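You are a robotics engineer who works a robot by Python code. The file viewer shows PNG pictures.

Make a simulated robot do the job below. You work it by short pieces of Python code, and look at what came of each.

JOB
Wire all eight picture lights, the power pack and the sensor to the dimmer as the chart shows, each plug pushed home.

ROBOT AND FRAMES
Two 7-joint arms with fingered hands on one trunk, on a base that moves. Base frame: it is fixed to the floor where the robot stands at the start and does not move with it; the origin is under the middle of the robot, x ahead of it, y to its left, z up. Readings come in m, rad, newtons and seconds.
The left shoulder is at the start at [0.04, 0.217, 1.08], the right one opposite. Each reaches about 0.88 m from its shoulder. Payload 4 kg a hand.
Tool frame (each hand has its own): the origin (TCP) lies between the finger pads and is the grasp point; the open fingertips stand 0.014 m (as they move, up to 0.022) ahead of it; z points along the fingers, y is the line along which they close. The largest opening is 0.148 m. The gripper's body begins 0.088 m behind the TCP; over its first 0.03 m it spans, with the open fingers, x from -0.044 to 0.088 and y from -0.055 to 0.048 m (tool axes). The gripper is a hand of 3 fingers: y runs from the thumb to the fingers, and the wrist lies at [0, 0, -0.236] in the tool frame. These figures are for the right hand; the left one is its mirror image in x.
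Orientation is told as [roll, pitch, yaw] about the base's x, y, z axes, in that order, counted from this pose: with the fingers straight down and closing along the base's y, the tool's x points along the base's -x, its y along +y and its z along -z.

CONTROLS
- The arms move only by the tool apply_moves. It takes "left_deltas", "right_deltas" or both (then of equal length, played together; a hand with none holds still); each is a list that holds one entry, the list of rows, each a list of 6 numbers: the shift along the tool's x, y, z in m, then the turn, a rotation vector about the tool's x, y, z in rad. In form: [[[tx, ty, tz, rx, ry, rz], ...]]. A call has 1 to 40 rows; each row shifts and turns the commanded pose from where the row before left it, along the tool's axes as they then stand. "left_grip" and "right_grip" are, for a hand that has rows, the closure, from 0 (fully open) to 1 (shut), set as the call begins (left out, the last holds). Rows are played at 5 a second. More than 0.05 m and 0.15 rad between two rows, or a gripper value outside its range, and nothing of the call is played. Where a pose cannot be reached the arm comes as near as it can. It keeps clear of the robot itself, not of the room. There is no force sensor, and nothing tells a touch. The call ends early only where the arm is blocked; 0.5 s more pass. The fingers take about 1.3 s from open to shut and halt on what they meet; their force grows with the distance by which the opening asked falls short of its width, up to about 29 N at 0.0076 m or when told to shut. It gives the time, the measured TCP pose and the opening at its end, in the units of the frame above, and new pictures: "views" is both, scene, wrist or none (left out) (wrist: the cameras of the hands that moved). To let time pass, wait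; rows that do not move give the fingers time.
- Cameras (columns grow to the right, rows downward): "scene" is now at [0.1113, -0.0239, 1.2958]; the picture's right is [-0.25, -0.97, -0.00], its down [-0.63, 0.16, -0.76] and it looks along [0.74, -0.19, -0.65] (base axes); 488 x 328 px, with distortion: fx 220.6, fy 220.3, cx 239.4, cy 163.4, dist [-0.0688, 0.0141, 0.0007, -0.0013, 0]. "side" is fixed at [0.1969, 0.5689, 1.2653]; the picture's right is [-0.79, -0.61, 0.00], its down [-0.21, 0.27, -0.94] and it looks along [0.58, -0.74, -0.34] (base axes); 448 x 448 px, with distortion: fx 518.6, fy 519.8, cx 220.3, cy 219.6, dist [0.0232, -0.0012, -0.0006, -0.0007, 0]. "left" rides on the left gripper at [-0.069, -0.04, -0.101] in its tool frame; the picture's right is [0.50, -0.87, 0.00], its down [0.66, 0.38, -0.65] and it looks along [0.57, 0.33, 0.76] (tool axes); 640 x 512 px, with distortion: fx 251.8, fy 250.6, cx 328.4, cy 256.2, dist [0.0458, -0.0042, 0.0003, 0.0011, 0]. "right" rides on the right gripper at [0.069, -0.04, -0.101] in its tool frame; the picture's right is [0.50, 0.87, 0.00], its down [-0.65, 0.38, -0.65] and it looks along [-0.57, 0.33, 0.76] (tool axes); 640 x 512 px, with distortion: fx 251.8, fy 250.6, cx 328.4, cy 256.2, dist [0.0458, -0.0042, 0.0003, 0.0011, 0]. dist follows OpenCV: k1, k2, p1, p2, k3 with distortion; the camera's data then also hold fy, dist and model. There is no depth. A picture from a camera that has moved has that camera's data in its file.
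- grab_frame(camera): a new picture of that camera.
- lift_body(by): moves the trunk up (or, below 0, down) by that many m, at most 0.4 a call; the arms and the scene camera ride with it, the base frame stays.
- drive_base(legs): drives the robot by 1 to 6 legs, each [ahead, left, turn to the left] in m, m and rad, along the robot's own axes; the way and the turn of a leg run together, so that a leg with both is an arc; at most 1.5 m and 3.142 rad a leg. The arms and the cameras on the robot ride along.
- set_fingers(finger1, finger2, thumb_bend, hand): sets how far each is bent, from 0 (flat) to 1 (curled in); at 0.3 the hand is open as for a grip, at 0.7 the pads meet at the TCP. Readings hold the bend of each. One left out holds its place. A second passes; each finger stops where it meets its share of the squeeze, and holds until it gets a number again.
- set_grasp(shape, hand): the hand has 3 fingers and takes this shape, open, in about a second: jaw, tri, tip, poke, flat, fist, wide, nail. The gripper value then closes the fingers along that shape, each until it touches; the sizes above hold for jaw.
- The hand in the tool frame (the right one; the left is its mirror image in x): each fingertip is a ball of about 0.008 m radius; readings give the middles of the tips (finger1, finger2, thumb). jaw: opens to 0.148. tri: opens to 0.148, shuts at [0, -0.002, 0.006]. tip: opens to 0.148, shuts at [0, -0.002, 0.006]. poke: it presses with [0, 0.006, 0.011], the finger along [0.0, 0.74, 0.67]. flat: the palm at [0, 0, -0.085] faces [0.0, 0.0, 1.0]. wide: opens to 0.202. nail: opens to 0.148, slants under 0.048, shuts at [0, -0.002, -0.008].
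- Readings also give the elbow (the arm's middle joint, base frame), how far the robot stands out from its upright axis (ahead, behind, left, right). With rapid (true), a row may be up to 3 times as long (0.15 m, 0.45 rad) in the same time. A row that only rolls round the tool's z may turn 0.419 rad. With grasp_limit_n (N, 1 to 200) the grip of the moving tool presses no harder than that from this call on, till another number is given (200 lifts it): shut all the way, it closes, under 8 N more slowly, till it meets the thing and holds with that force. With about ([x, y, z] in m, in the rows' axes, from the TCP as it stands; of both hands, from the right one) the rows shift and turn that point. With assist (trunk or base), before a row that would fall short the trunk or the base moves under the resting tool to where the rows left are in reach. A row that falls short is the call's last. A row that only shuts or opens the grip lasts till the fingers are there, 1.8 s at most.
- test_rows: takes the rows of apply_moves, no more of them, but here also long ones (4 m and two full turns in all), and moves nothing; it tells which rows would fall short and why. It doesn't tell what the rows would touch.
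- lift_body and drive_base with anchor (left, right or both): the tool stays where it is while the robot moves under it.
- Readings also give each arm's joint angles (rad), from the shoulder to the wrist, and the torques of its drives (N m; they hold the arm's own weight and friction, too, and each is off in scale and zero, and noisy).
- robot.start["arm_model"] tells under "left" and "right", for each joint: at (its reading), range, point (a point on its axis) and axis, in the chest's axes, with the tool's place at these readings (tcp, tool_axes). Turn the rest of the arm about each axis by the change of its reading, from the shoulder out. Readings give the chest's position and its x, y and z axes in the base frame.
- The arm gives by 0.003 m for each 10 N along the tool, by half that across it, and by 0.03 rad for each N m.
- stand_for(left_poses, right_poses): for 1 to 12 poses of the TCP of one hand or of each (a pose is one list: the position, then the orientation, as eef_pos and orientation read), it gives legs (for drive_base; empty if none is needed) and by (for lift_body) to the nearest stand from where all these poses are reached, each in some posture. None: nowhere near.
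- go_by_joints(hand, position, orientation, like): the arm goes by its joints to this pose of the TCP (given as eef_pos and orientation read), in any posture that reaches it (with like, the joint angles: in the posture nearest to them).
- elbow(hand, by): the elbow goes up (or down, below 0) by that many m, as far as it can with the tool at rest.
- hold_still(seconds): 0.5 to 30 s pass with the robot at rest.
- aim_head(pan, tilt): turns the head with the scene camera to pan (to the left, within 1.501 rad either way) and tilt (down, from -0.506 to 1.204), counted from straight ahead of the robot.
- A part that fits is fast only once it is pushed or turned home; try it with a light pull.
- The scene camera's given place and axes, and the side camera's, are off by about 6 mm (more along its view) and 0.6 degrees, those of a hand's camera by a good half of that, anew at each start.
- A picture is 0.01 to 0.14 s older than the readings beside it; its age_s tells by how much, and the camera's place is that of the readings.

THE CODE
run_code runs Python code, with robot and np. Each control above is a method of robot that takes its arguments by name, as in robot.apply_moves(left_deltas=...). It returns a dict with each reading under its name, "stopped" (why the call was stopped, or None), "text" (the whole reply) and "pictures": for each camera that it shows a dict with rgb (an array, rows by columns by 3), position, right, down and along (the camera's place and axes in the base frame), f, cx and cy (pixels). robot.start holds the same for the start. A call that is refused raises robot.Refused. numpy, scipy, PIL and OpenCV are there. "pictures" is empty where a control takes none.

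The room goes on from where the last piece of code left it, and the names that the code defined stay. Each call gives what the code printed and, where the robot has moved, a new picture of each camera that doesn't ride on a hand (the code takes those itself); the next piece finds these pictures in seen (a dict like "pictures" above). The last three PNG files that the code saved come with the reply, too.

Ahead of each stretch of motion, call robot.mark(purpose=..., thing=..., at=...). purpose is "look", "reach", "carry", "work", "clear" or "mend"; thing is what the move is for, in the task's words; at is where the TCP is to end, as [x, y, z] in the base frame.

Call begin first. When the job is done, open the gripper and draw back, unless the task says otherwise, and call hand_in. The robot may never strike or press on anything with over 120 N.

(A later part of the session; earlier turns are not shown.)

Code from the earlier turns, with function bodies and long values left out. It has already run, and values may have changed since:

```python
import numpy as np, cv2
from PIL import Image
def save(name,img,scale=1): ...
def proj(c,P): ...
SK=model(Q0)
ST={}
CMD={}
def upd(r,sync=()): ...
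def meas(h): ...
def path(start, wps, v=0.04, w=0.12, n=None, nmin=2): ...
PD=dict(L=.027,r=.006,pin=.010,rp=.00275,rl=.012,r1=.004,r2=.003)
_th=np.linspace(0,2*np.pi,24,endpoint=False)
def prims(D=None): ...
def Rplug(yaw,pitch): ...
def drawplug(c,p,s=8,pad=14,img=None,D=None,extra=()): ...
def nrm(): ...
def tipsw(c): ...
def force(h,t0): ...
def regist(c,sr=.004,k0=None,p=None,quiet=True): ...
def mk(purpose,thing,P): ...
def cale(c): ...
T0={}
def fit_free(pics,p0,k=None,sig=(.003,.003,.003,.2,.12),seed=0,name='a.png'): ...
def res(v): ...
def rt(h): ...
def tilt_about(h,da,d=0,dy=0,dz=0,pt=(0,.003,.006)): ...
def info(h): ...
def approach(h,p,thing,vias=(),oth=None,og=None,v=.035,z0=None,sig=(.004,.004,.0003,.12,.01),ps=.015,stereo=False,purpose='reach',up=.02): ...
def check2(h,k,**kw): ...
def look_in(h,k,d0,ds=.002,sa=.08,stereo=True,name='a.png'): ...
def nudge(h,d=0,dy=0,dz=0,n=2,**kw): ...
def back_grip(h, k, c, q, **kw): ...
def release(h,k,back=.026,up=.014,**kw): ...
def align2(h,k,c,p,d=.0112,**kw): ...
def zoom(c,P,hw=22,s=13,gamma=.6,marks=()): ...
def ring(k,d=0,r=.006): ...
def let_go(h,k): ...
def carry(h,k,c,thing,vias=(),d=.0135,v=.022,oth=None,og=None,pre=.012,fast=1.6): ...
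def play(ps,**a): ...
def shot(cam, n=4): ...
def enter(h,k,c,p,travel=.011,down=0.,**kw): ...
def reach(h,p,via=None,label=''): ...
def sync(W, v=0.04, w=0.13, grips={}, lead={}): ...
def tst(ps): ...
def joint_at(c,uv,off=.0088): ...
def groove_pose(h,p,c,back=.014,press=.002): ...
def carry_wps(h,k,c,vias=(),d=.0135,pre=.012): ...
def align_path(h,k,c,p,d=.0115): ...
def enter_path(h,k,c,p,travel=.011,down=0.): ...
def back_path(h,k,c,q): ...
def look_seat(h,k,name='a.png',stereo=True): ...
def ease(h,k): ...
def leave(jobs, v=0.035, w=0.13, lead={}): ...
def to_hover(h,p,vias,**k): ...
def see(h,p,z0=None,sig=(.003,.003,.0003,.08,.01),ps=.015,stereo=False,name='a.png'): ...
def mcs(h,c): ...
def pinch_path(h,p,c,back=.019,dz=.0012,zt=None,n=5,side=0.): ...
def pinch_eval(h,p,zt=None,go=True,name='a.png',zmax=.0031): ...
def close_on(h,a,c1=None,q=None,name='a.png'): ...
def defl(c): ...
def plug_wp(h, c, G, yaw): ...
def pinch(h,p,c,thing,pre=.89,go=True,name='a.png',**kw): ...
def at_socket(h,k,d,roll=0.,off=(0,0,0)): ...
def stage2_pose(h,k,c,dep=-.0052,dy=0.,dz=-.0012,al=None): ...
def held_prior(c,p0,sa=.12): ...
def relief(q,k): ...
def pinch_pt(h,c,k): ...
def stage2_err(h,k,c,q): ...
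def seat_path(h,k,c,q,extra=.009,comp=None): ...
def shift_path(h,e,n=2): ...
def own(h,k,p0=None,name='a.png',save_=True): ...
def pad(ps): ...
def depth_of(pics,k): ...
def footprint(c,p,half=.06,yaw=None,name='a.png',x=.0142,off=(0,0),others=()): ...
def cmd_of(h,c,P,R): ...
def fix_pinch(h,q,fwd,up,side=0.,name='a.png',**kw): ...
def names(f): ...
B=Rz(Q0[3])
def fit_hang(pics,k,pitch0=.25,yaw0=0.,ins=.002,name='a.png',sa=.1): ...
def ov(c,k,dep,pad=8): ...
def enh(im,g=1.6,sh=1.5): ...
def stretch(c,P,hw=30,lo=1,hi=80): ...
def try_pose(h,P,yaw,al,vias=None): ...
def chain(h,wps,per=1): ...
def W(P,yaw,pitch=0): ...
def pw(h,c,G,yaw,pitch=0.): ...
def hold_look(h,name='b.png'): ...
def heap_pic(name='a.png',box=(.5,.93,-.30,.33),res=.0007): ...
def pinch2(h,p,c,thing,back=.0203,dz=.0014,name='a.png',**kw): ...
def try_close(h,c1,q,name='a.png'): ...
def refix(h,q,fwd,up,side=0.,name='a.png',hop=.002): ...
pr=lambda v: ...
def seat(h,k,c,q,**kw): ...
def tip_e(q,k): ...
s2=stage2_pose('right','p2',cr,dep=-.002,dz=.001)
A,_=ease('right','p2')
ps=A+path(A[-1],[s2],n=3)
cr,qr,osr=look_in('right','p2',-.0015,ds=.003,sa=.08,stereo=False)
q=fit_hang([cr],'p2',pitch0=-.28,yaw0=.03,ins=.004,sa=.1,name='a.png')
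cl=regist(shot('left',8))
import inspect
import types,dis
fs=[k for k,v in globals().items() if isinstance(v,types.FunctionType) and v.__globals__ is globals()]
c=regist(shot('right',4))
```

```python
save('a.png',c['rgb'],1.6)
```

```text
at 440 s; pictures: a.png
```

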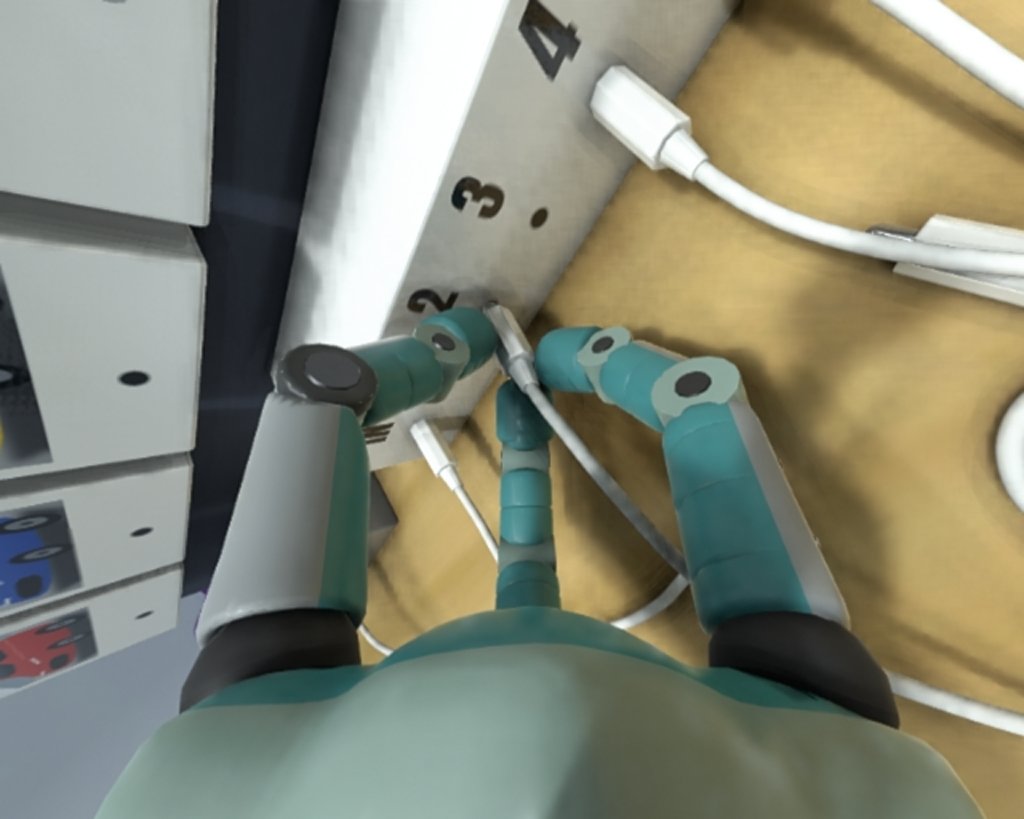

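```python
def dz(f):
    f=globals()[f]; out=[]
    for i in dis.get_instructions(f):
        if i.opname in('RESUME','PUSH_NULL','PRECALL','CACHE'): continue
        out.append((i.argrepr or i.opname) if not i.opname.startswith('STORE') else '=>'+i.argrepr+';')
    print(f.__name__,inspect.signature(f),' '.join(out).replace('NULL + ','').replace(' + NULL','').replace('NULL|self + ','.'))
for f in ['squeeze','seat_path','stage2_err','relief','pinch_pt','back_path']: dz(f)
```

```text
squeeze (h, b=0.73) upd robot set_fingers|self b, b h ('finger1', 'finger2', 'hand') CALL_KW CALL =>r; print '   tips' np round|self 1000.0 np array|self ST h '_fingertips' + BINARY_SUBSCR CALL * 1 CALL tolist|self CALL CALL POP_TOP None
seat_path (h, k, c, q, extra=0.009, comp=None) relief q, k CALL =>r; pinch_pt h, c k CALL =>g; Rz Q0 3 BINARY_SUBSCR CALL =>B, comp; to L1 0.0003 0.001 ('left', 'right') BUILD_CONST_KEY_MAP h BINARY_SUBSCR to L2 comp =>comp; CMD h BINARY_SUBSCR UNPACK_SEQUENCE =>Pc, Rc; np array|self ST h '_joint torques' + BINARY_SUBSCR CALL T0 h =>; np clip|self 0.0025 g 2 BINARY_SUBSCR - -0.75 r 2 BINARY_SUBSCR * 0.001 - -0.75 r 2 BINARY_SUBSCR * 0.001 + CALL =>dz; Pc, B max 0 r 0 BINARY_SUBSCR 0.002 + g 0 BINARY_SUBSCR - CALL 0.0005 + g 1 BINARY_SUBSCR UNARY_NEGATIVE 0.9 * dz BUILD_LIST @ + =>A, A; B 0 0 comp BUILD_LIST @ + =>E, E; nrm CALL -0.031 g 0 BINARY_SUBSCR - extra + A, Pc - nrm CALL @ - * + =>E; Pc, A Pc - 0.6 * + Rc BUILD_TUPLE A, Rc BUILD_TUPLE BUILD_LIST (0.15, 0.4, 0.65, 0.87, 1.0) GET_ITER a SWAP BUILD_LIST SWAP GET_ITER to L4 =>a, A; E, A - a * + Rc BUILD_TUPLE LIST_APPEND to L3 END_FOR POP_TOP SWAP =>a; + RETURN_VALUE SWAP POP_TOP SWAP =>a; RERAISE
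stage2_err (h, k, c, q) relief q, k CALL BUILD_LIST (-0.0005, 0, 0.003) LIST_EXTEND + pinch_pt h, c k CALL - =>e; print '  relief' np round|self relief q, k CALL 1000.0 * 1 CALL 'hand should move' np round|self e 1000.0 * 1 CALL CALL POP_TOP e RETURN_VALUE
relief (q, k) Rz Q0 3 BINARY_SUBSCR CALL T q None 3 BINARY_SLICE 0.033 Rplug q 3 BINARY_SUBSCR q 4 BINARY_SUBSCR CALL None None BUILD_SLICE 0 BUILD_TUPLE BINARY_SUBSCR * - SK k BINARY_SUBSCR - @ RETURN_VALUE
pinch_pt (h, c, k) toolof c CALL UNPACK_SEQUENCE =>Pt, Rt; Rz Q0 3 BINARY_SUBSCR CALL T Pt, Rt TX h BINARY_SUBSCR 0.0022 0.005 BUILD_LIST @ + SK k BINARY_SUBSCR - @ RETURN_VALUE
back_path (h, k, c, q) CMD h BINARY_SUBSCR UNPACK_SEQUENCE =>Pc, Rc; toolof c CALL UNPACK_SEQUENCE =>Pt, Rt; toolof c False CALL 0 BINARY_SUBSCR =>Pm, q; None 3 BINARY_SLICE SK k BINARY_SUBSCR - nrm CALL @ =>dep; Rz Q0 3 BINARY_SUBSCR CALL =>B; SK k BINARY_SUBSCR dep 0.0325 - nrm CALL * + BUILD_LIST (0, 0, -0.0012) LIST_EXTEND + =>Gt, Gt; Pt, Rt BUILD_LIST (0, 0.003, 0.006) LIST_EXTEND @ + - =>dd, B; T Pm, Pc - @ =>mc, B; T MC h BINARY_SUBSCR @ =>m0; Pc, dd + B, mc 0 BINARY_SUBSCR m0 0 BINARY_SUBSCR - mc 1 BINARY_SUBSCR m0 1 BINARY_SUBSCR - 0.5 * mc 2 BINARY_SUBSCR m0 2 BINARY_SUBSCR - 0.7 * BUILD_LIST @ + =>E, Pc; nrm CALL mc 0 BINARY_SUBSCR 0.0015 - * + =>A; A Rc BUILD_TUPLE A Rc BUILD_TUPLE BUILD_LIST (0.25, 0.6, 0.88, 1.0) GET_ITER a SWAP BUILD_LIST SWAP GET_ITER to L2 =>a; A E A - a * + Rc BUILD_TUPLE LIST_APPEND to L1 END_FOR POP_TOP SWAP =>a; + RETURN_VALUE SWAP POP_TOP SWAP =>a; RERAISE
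at 440 s; pictures: none, as the robot has not moved
```

```python
h='right';k='p2'
mk('mend','port 2 plug: regrip behind it to push it home',meas(h)[0])
r=upd(robot.set_fingers(finger1=.63,finger2=.63,hand=h)); print(rt(h))
c,q,_=look_in(h,k,-.0055,sa=.14,stereo=False)
print(np.round((tipsw(c)-SK[k])@B*1e3,1)); e=stage2_err(h,k,c,q); print('m-c',np.round(mcs(h,c)@B*1e3,1))
save('b.png',zoom(c,q[:3]-.012*nrm(),45,9))
```

```text
r [20.8 21. ] t [-0.5 -0.7] z [6.3 5.9]
   right p3,red,blue,yellow dropped [] e [-0.8  0.2 -0.2 -1.   0.2 -0.3]
   edges [51] sd mm [1.55 0.36 0.64] deg [3.5 4.9]
   front vs p2: depth -4.4 side 0.2 up 0.4 | tip side 0.1 up -0.2 | yaw -0.7 pitch -3.8
  defl -0.2 ahead 35.5 side 0.8 up 7.5 | alpha 54.1 yaw-in-hand 1.1 F -2.6 thumb gap 10.9
[[-40.  -16.4  -4.7]
 [-40.7  19.2  -4.7]
 [-18.9   1.5  19.4]]
  relief [-37.3   0.6   2.6] hand should move [-2.2 -0.4  2.8]
m-c [-2.4 -0.3 -1. ]
at 441 s; pictures: scene, side, a.png, b.png
```

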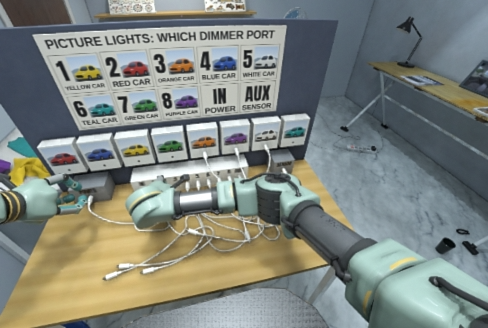

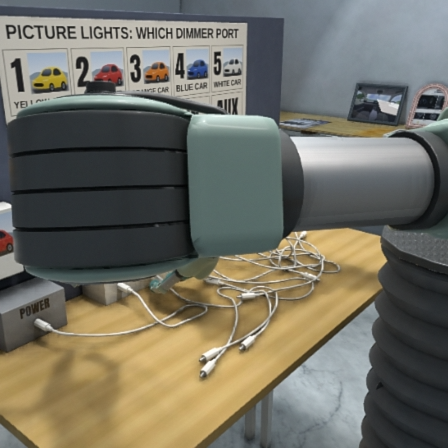

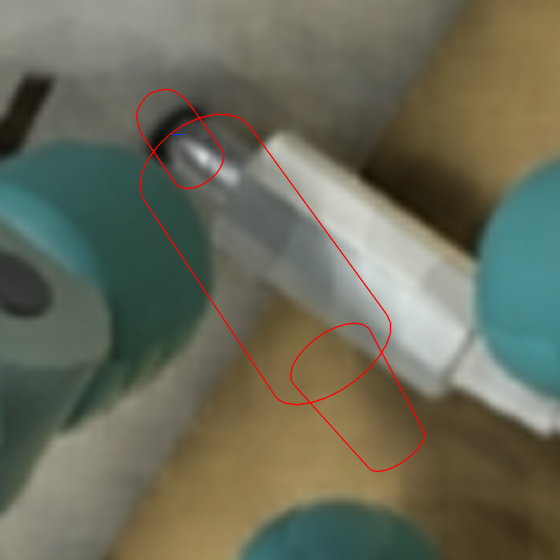

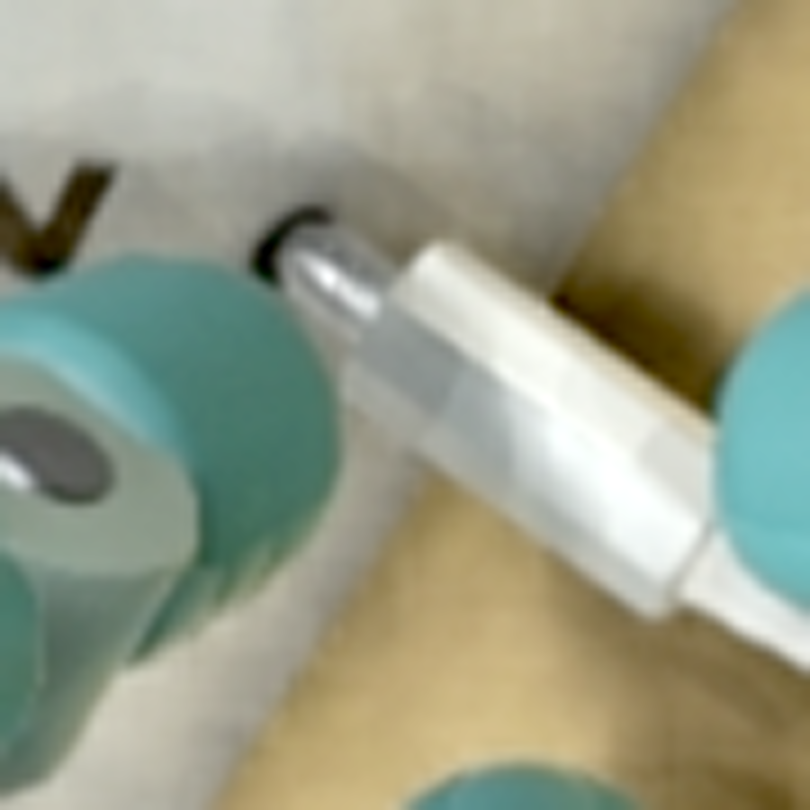

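```python
c=regist(shot('right',5)); cl=regist(shot('left',5))
for p0,y0 in((.35,0),(.3,.2)):
    q=fit_hang([c],k,pitch0=p0,yaw0=y0,ins=.0015,sa=.2)
save('b.png',np.hstack([cv2.resize(cl['rgb'],(700,560)),cv2.resize(zoom(cl,SK[k]-.02*nrm(),40,7),(560,560))])); print(PD)
```

```text
right p3,red,blue,yellow dropped [] e [-0.8  0.2 -0.2 -1.   0.2 -0.3]
   left blue,yellow,green dropped [] e [ 0.3  0.6  0.5 -0.4  0.1 -0.1]
   edges [115] sd mm [0.47 0.26 0.43] deg [1.3 2.9]
   front vs p2: depth -9.9 side -1.6 up -2.1 | tip side -0.2 up 0.1 | yaw 9.0 pitch 13.4
   edges [112] sd mm [0.47 0.26 0.42] deg [1.3 2.8]
   front vs p2: depth -10.0 side -1.7 up -2.0 | tip side -0.2 up 0.1 | yaw 9.4 pitch 12.6
{'L': 0.0251, 'r': 0.00605, 'pin': 0.0095, 'rp': 0.0027, 'rl': 0.011, 'r1': 0.0041, 'r2': 0.0028}
at 441 s; pictures: a.png, b.png
```

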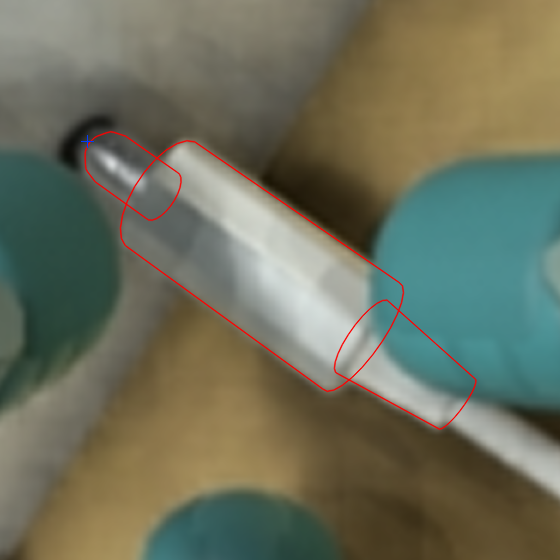

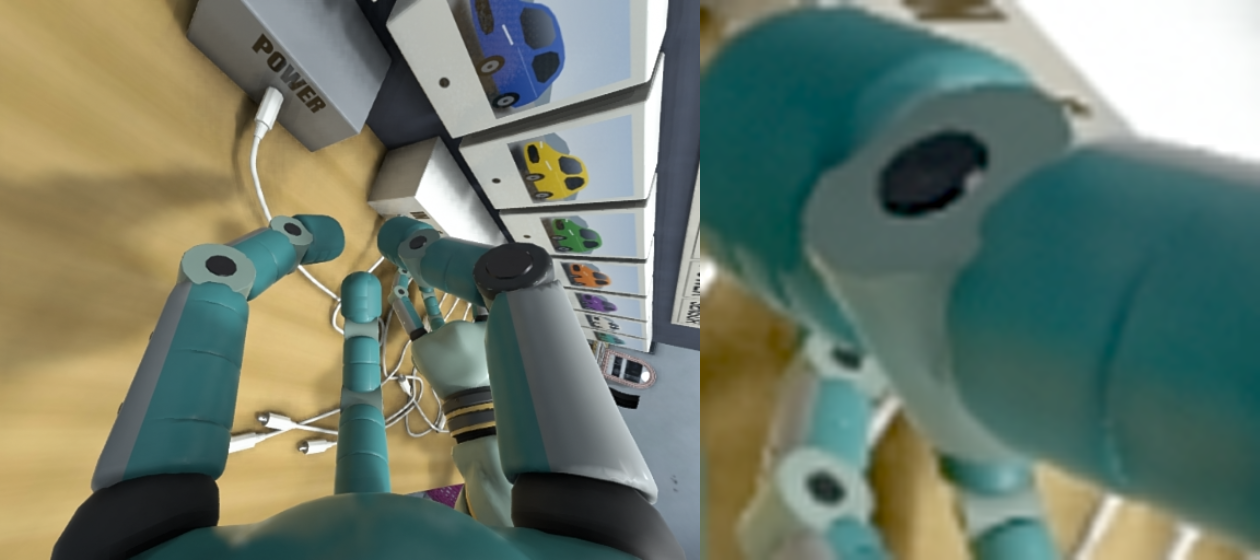

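```python
print(np.round(relief(q,k)*1e3,1),np.round(pinch_pt(h,c,k)*1e3,1))
play({h:shift_path(h,[.0022,.0005,-.0025],3)})
c=regist(shot('right',5)); q=fit_hang([c],k,pitch0=.25,yaw0=.12,ins=.002,sa=.2)
print(np.round(relief(q,k)*1e3,1),np.round(pinch_pt(h,c,k)*1e3,1),np.round((tipsw(c)-SK[k])@B*1e3,1).tolist(),'m-c',np.round(mcs(h,c)@B*1e3,1))
```

```text
[-41.7  -6.9  -9.2] [-35.6   1.    2.7]
  right t=441.8 m-c [-1.3 -1.4  2.1] q [ 1.19 -0.02 -1.58  1.41  0.84 -1.74 -1.05]
   right p3,red,blue,yellow dropped [] e [-0.4  0.8 -0.6 -0.5  0.7  3. ]
   edges [108] sd mm [0.44 0.24 0.4 ] deg [1.3 2.8]
   front vs p2: depth -10.0 side -1.7 up -2.1 | tip side -0.2 up 0.1 | yaw 9.2 pitch 13.5
[-41.7  -6.8  -9.8] [-33.7   1.    1.5] [[-38.1, -16.4, -6.0], [-38.8, 19.2, -5.9], [-17.0, 1.5, 18.1]] m-c [-1.8 -0.7  0.2]
at 442 s; pictures: scene, side, a.png
```

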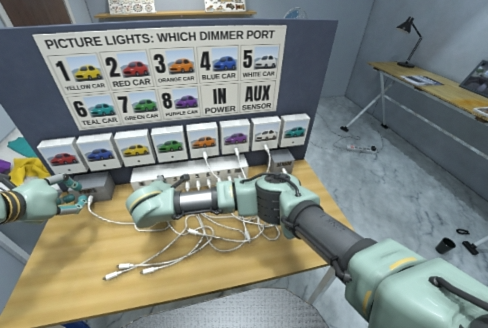

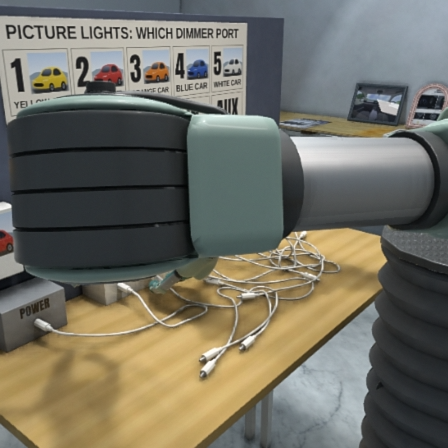

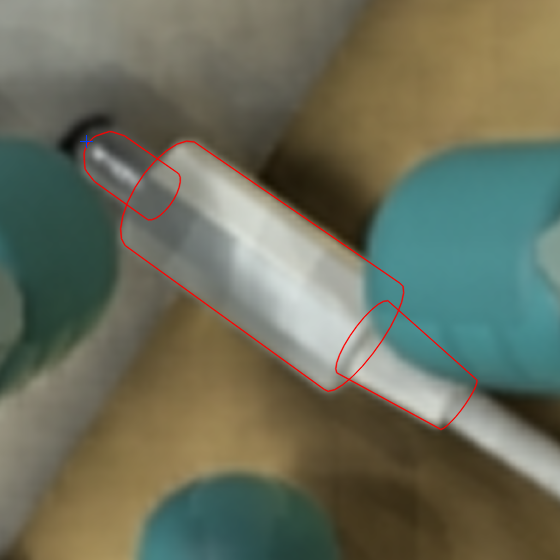

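```python
sd=shot('side',10); cl=regist(shot('left',6))
def outl(c,q): 
    return [q[:3]+P_@Rplug(q[3],q[4]).T for P_ in prims()]
ax=np.array([q[:3]+a*Rplug(q[3],q[4])[:,0] for a in(.0095,0,-.025,-.036)])
save('a.png',np.hstack([zoom(sd,SK[k]-.02*nrm(),25,14,gamma=.8),zoom(sd,SK[k]-.02*nrm(),25,14,gamma=.8,marks=[ax,ring(k,0,.0036),ring('IN',0,.006)])]))
save('b.png',np.hstack([zoom(cl,SK[k]-.02*nrm(),25,14,marks=[ax,ring(k,0,.0036)])]))
for p0,y0 in((.45,0.),(.38,.06)):
    q2=fit_hang([c],k,pitch0=p0,yaw0=y0,ins=.001,sa=.03,name='c%d.png'%(p0*100))
save('c.png',np.hstack([np.array(Image.open('c45.png')),np.array(Image.open('c38.png'))]))
save('a2.png',np.array(Image.open('a.png'))); save('b2.png',np.array(Image.open('b.png')))
```

```text
left blue,yellow,green dropped [] e [ 0.3  0.7  0.6 -0.5  0.1 -0.1]
   edges [104] sd mm [0.44 0.26 0.42] deg [0.9 1.4]
   front vs p2: depth -7.9 side -0.8 up -3.4 | tip side -0.4 up 0.7 | yaw 2.6 pitch 25.6
   edges [109] sd mm [0.39 0.24 0.4 ] deg [0.7 1.4]
   front vs p2: depth -9.0 side -1.3 up -2.8 | tip side -0.4 up 0.6 | yaw 5.6 pitch 20.5
at 442 s; pictures: c.png, a2.png, b2.png
```

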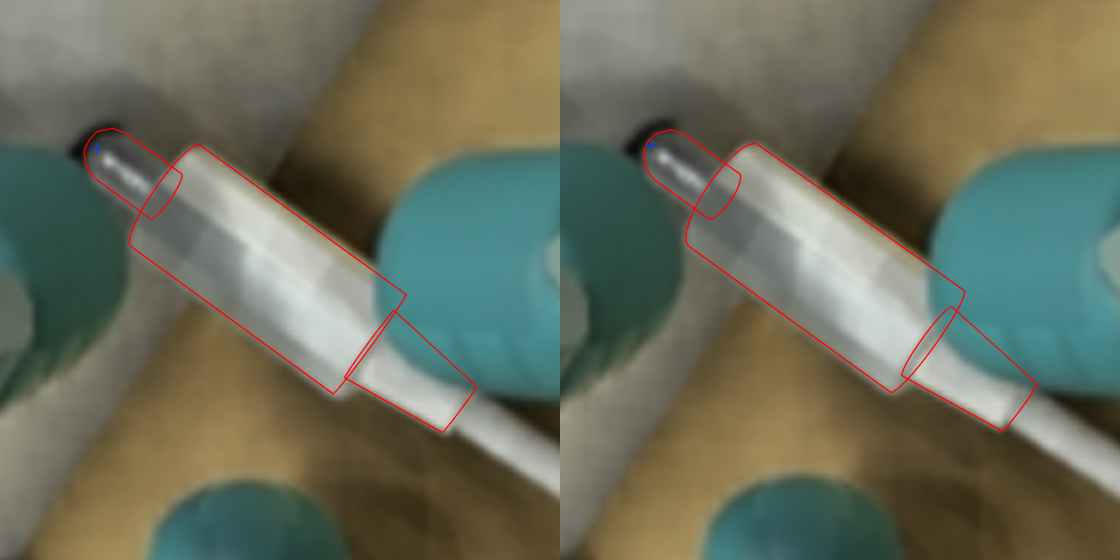

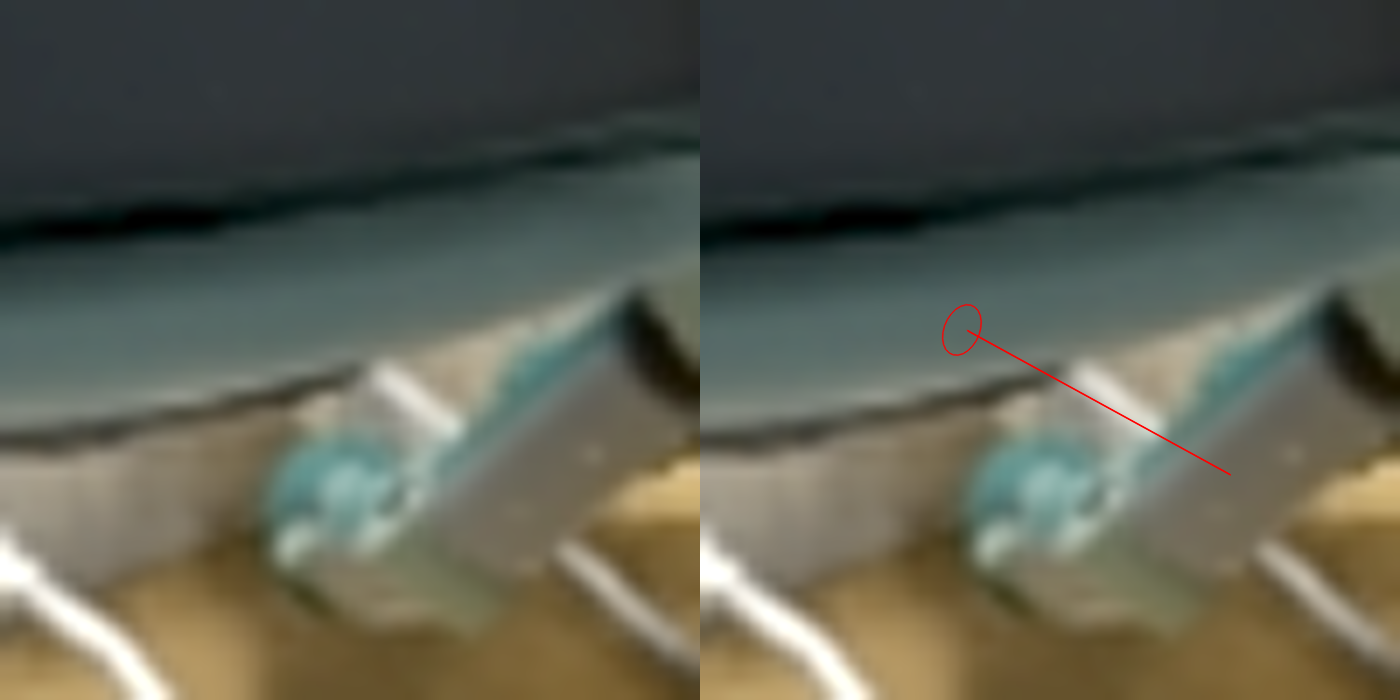

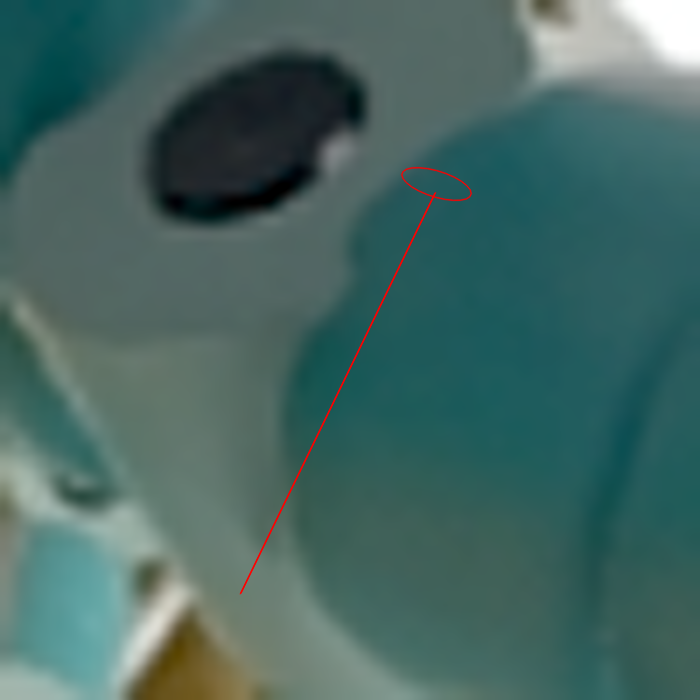

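```python
qs=[fit_hang([c],k,pitch0=p0,yaw0=y0,ins=.001,sa=.03,name='c.png') for p0,y0 in((.33,.09),(.41,.05),(.5,0.))]
save('a.png',np.hstack([cv2.resize(drawplug(cale(sd),x,s=14,pad=10),(520,520)) for x in qs]))
for x in qs: print(np.round(relief(x,k)*1e3,1))
print(np.round(proj(cale(sd),tipsw(c)),1), np.round(proj(cale(sd),SK[k]-.02*nrm()),1))
save('b.png',zoom(sd,SK[k]-.02*nrm(),40,10,gamma=.8,marks=[ring('IN',0,.006),ring('IN',-.025,.006)]+[tipsw(c)[1]+.008*(np.cos(_th)[:,None]*cale(sd)['right']+np.sin(_th)[:,None]*cale(sd)['down'])]))
```

```text
edges [109] sd mm [0.36 0.23 0.39] deg [0.7 1.4]
   front vs p2: depth -9.4 side -1.4 up -2.5 | tip side -0.3 up 0.4 | yaw 6.9 pitch 18.0
   edges [109] sd mm [0.41 0.25 0.41] deg [0.8 1.4]
   front vs p2: depth -8.7 side -1.1 up -3.0 | tip side -0.4 up 0.6 | yaw 4.7 pitch 22.1
   edges [105] sd mm [0.44 0.26 0.42] deg [0.9 1.4]
   front vs p2: depth -7.5 side -0.6 up -3.6 | tip side -0.4 up 0.8 | yaw 1.4 pitch 27.7
[-40.5  -5.2 -12.8]
[-39.1  -3.6 -15.4]
[-36.7  -1.3 -19. ]
[[168.3 277.6]
 [155.  284.2]
 [153.3 266.1]] [155.4 275. ]
at 442 s; pictures: c.png, a.png, b.png
```

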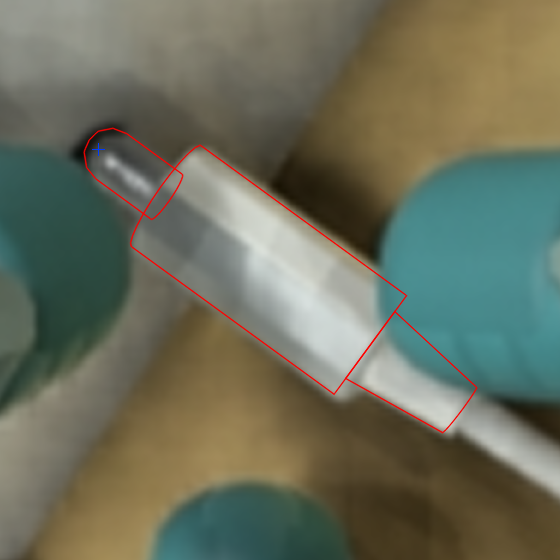

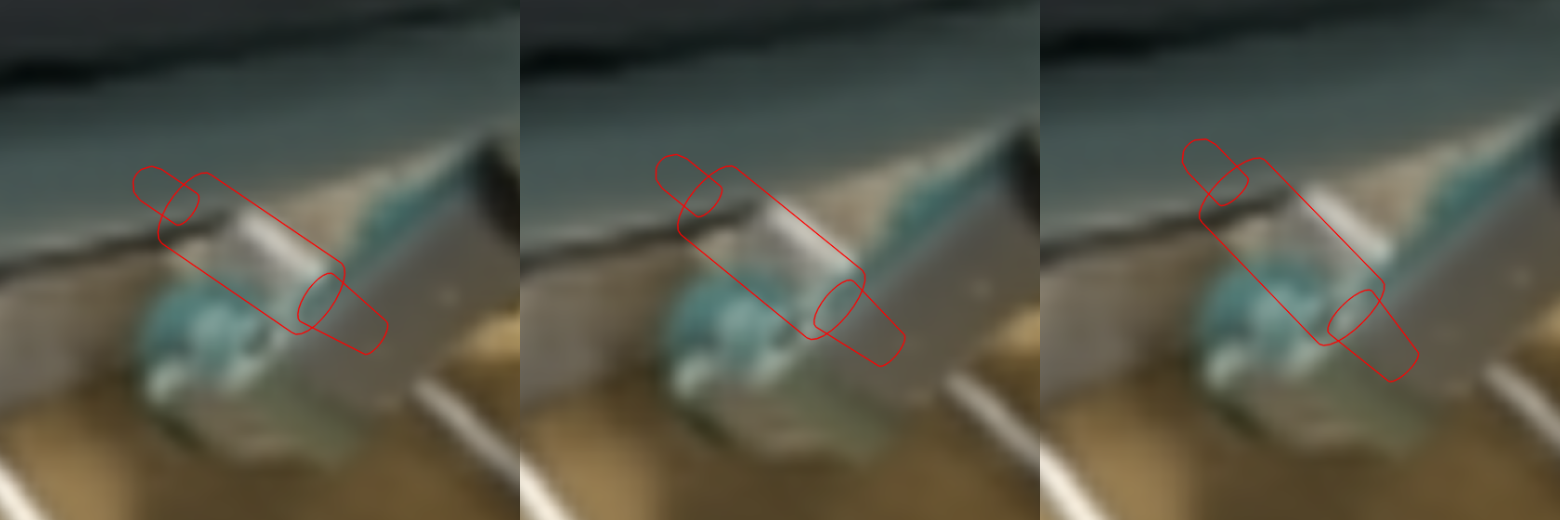

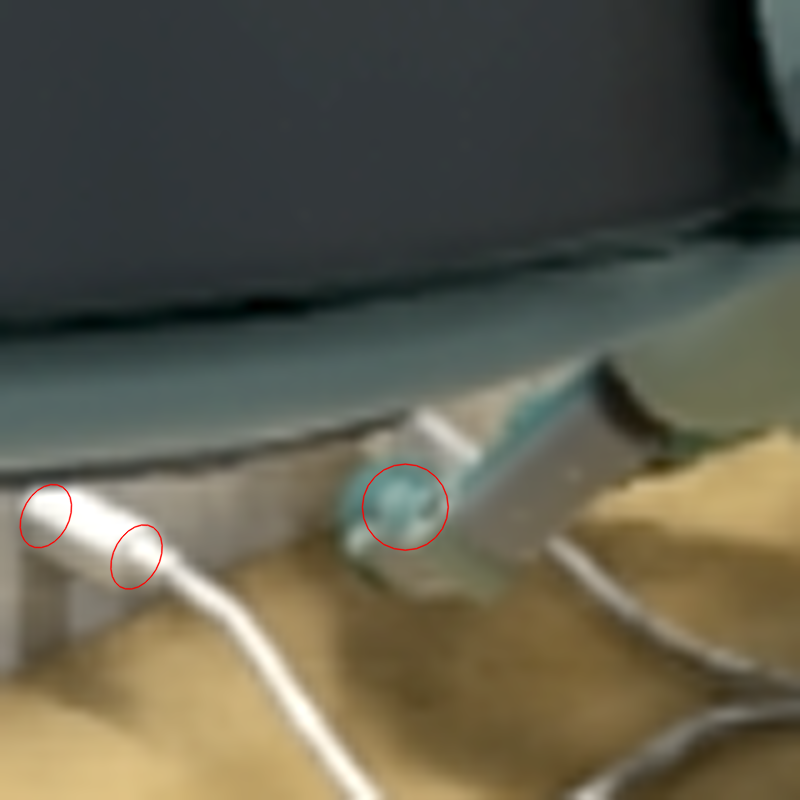

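```python
q=qs[1]
upd(robot.set_fingers(thumb_bend=.60,hand=h))
e=np.array([-.0366,-.0035,-.0108])-pinch_pt(h,c,k); mc=mcs(h,c)@B; print(np.round(e*1e3,1),np.round(mc*1e3,1))
Pc,Rc=CMD[h]; E=Pc+B@(e+[mc[0]*.7,mc[1]*.5,0])
play({h:path(CMD[h],[(Pc+(E-Pc)*[.8,.8,.4],Rc),(E,Rc)],n=5)})
c=regist(shot('right',5)); q=fit_hang([c],k,pitch0=.40,yaw0=.06,ins=.001,sa=.04)
print(np.round(relief(q,k)*1e3,1),np.round(pinch_pt(h,c,k)*1e3,1),np.round((tipsw(c)-SK[k])@B*1e3,1).tolist(),'m-c',np.round(mcs(h,c)@B*1e3,1))
sd=shot('side',8); save('b.png',cv2.resize(drawplug(cale(sd),q,s=14,pad=14),(600,600)))
```

```text
[ -2.9  -4.5 -12.3] [-1.8 -0.7  0.2]
  right t=444.0 m-c [-0.1 -0.8  1.1] q [ 1.17 -0.01 -1.6   1.41  0.82 -1.73 -1.04]
   right p3,red,blue,yellow dropped [] e [-0.6 -0.4  0.5 -1.7  1.   1.1]
   edges [120] sd mm [0.32 0.24 0.39] deg [0.9 1.6]
   front vs p2: depth -9.2 side -1.4 up -3.0 | tip side -0.5 up 0.3 | yaw 5.5 pitch 20.4
[-39.9  -4.3 -14.5] [-36.8  -3.6 -11.1] [[-41.2, -21.0, -18.5], [-41.9, 14.6, -18.5], [-18.5, -3.1, 10.4]] m-c [-2.1 -0.5  0.8]
at 444 s; pictures: scene, side, a.png, b.png
```

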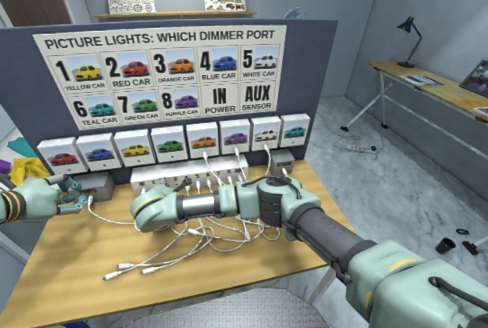

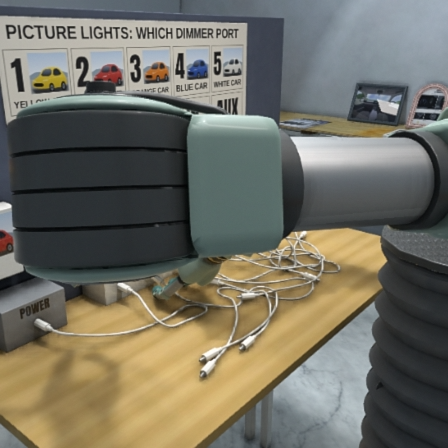

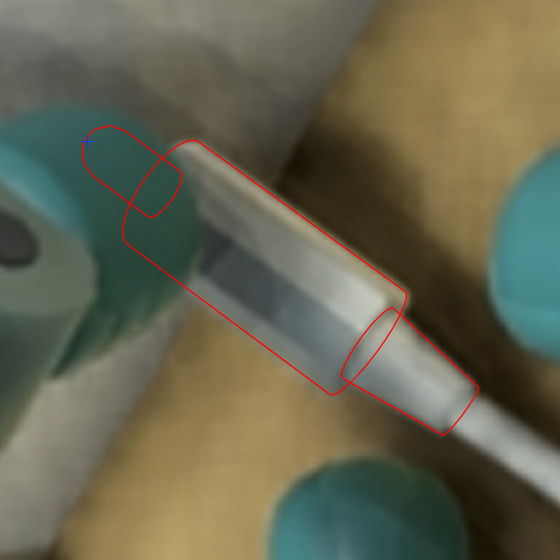

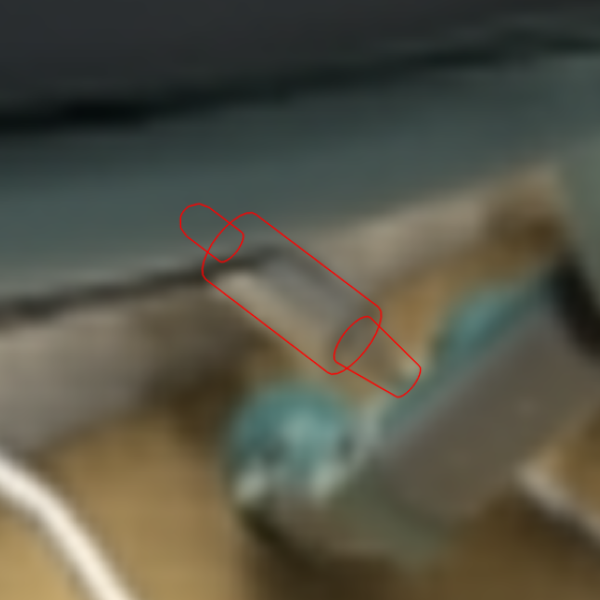

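```python
upd(robot.set_fingers(finger1=.686,finger2=.686,hand=h)); print(rt(h))
c=regist(shot('right',5)); q=fit_hang([c],k,pitch0=.38,yaw0=.06,ins=.0015,sa=.04)
print(np.round(relief(q,k)*1e3,1),np.round(pinch_pt(h,c,k)*1e3,1),np.round((tipsw(c)-SK[k])@B*1e3,1).tolist(),'m-c',np.round(mcs(h,c)@B*1e3,1),defl(c))
sd=shot('side',8); save('b.png',cv2.resize(drawplug(cale(sd),q,s=14,pad=14),(600,600)))
```

```text
r [11.6 12.8] t [0.3 0.8] z [5.9 6.9]
   right p3,red,blue,yellow dropped [] e [-0.5 -0.4  0.6 -1.7  1.1  1. ]
   edges [91] sd mm [0.48 0.26 0.43] deg [1.1 1.7]
   front vs p2: depth -8.0 side -1.1 up -2.4 | tip side -0.4 up 0.6 | yaw 4.7 pitch 18.4
[-39.2  -3.7 -12.8] [-37.1  -3.5 -11.4] [[-38.5, -13.3, -14.6], [-37.9, 8.4, -15.3], [-18.8, -2.9, 10.0]] m-c [-2.4 -0.4  0.6] 0.1
at 445 s; pictures: scene, side, a.png, b.png
```

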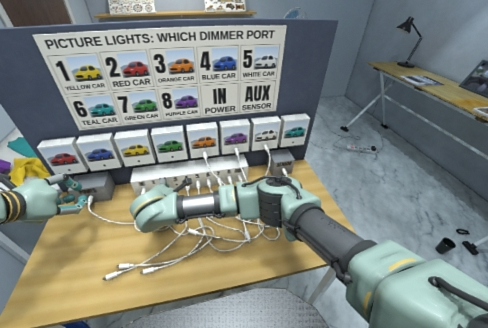

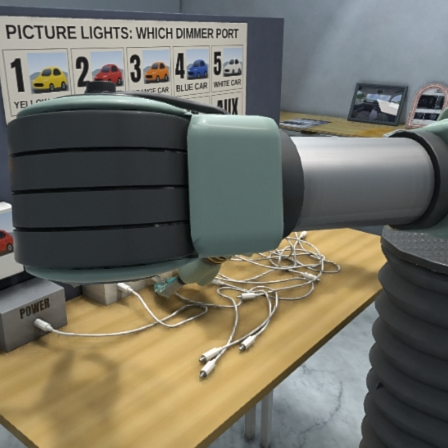

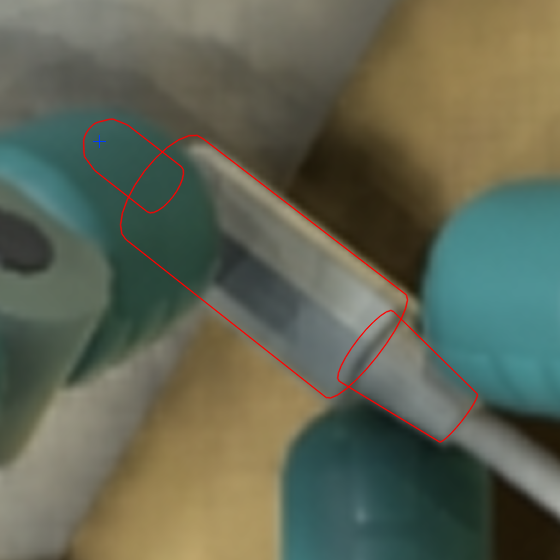

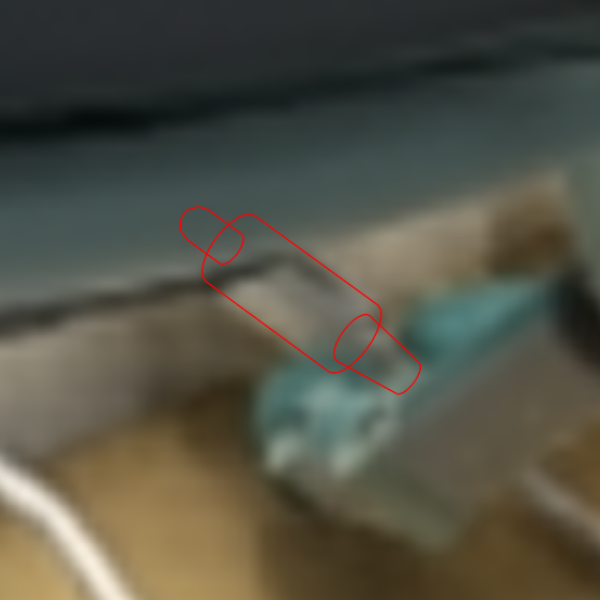

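```python
play({h:shift_path(h,[0.,.002,.0085],5)})
c=regist(shot('right',5)); q=fit_hang([c],k,pitch0=.18,yaw0=.03,ins=.0025,sa=.1)
print(np.round(relief(q,k)*1e3,1),np.round(pinch_pt(h,c,k)*1e3,1),np.round((tipsw(c)-SK[k])@B*1e3,1).tolist(),'m-c',np.round(mcs(h,c)@B*1e3,1),defl(c),rt(h))
sd=shot('side',8); save('b.png',cv2.resize(drawplug(cale(sd),q,s=14,pad=14),(600,600)))
```

```text
right t=446.5 m-c [-1.  -1.6  1.1] q [ 1.18 -0.01 -1.58  1.43  0.84 -1.75 -1.04]
   right p3,red,blue,yellow dropped [] e [ 0.9 -0.2 -0.1 -0.7  1.   3.2]
   edges [83] sd mm [0.56 0.27 0.45] deg [1.7 2.7]
   front vs p2: depth -8.7 side -0.6 up -0.3 | tip side -0.1 up -0.0 | yaw 3.2 pitch 1.7
[-41.7  -2.5  -1.3] [-38.   -2.4  -2.6] [[-38.6, -12.4, -5.5], [-40.2, 7.9, -5.4], [-19.7, -1.8, 18.8]] m-c [-2.1 -0.3  1.3] 1.9 r [11.5 11.4] t [1. 0.] z [6.3 5.1]
at 447 s; pictures: scene, side, a.png, b.png
```

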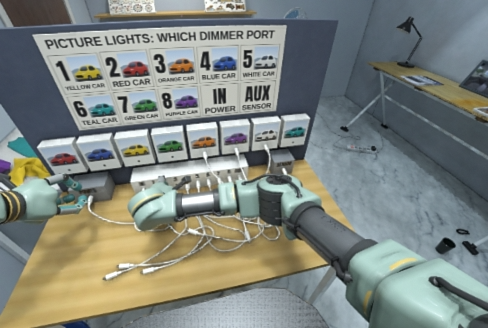

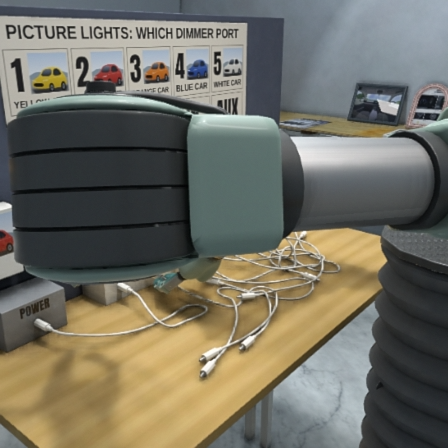

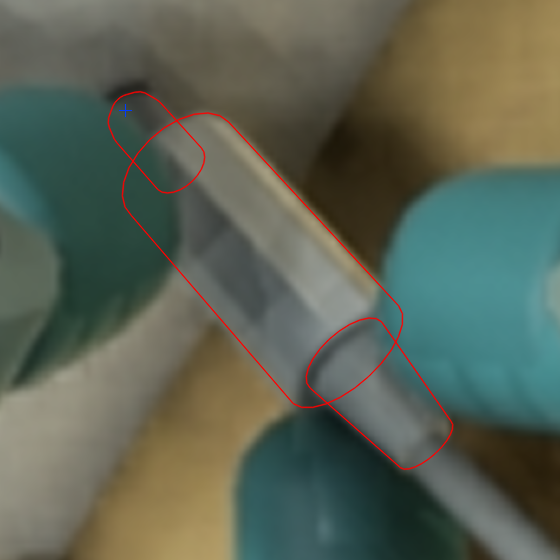

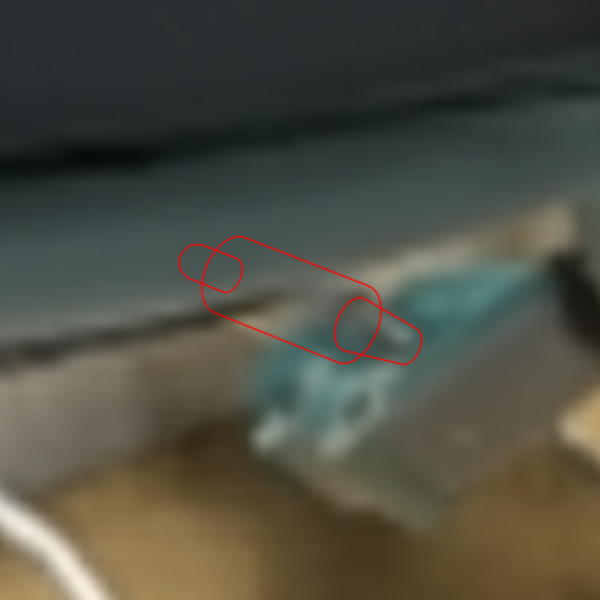

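```python
play({h:shift_path(h,[.0052,.0022,.0005],5)})
c=regist(shot('right',5)); q=fit_hang([c],k,pitch0=.0,yaw0=.0,ins=.004,sa=.1)
print(np.round(relief(q,k)*1e3,1),np.round(pinch_pt(h,c,k)*1e3,1),np.round((tipsw(c)-SK[k])@B*1e3,1).tolist(),'m-c',np.round(mcs(h,c)@B*1e3,1),defl(c),rt(h))
sd=shot('side',8); save('b.png',np.hstack([cv2.resize(drawplug(cale(sd),q,s=14,pad=14),(600,600)),cv2.resize(zoom(c,q[:3]-.012*nrm(),34,9),(600,600))]))
```

```text
right t=448.4 m-c [-2.6 -0.1  2.7] q [ 1.18 -0.02 -1.58  1.4   0.84 -1.73 -1.06]
   right p3,red,blue,yellow dropped [] e [ 0.6 -0.8  0.5 -1.3  1.7  0.2]
   edges [96] sd mm [0.49 0.24 0.39] deg [1.4 2.5]
   front vs p2: depth -7.5 side -0.8 up -0.4 | tip side 0.1 up -0.2 | yaw 5.6 pitch 1.4
[-40.3  -4.1  -1.2] [-33.5   1.2  -1.6] [[-34.2, -11.8, -6.9], [-35.0, 10.4, -8.0], [-15.2, 1.8, 19.8]] m-c [-3.6  1.1  2.2] -4.8 r [15.1 11.6] t [ 0.9 -2.7] z [7.8 8. ]
at 448 s; pictures: scene, side, a.png, b.png
```

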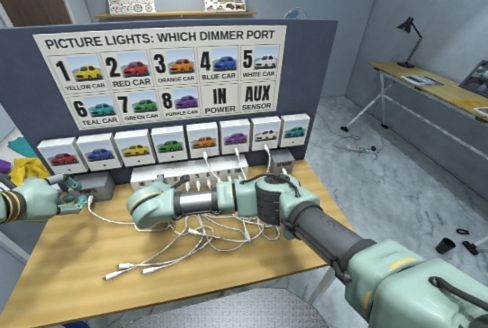

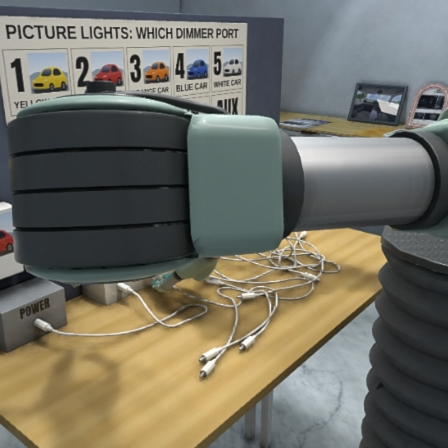

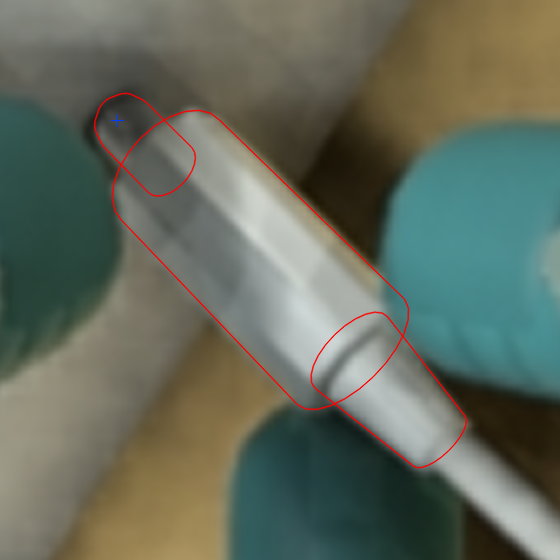

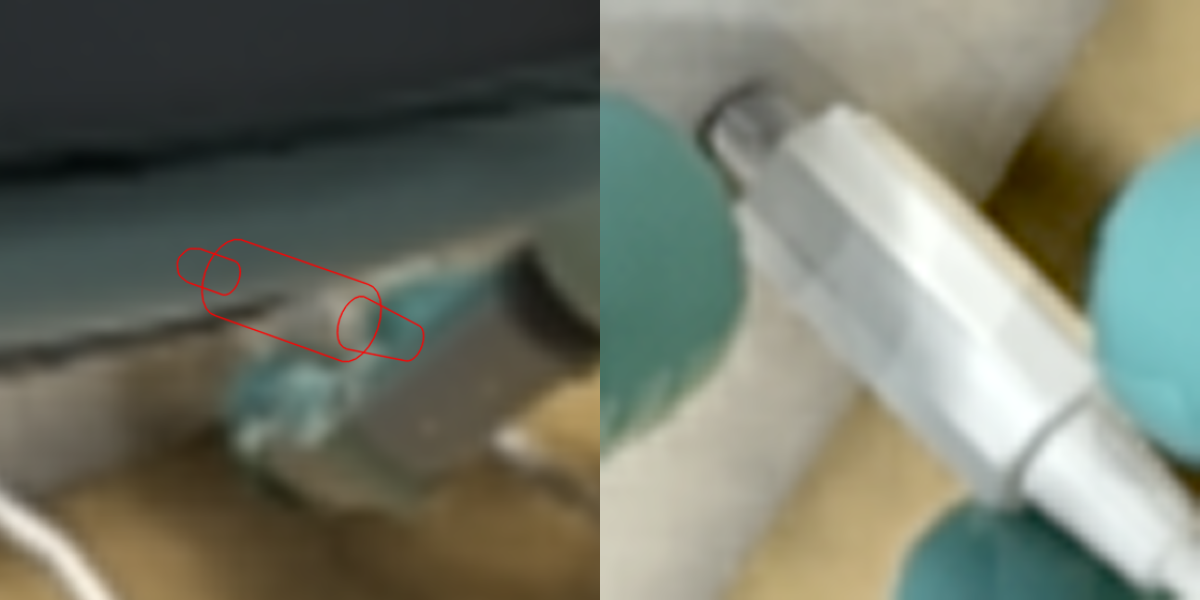

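```python
qs=[fit_hang([c],k,pitch0=p0,yaw0=y0,ins=i0,sa=.02,name='c.png') for p0,y0,i0 in((.07,.07,.003),(.15,.03,.004),(.23,-.01,.004))]
save('b.png',np.hstack([cv2.resize(drawplug(cale(sd),x,s=14,pad=10),(520,520)) for x in qs]))
save('a.png',np.hstack([cv2.resize(drawplug(cale(c),x,s=10,pad=6),(520,520)) for x in qs])); print(force(h,T0[h]) if h in T0 else '')
```

```text
edges [100] sd mm [0.34 0.23 0.37] deg [0.6 0.9]
   front vs p2: depth -7.3 side -0.8 up -0.5 | tip side -0.1 up 0.1 | yaw 4.3 pitch 3.7
   edges [100] sd mm [0.34 0.24 0.37] deg [0.6 1. ]
   front vs p2: depth -6.6 side -0.5 up -0.8 | tip side -0.2 up 0.5 | yaw 1.8 pitch 8.1
   edges [101] sd mm [0.34 0.24 0.37] deg [0.6 1. ]
   front vs p2: depth -6.0 side -0.3 up -1.1 | tip side -0.4 up 1.0 | yaw -0.7 pitch 12.4
0.7
at 448 s; pictures: c.png, b.png, a.png
```

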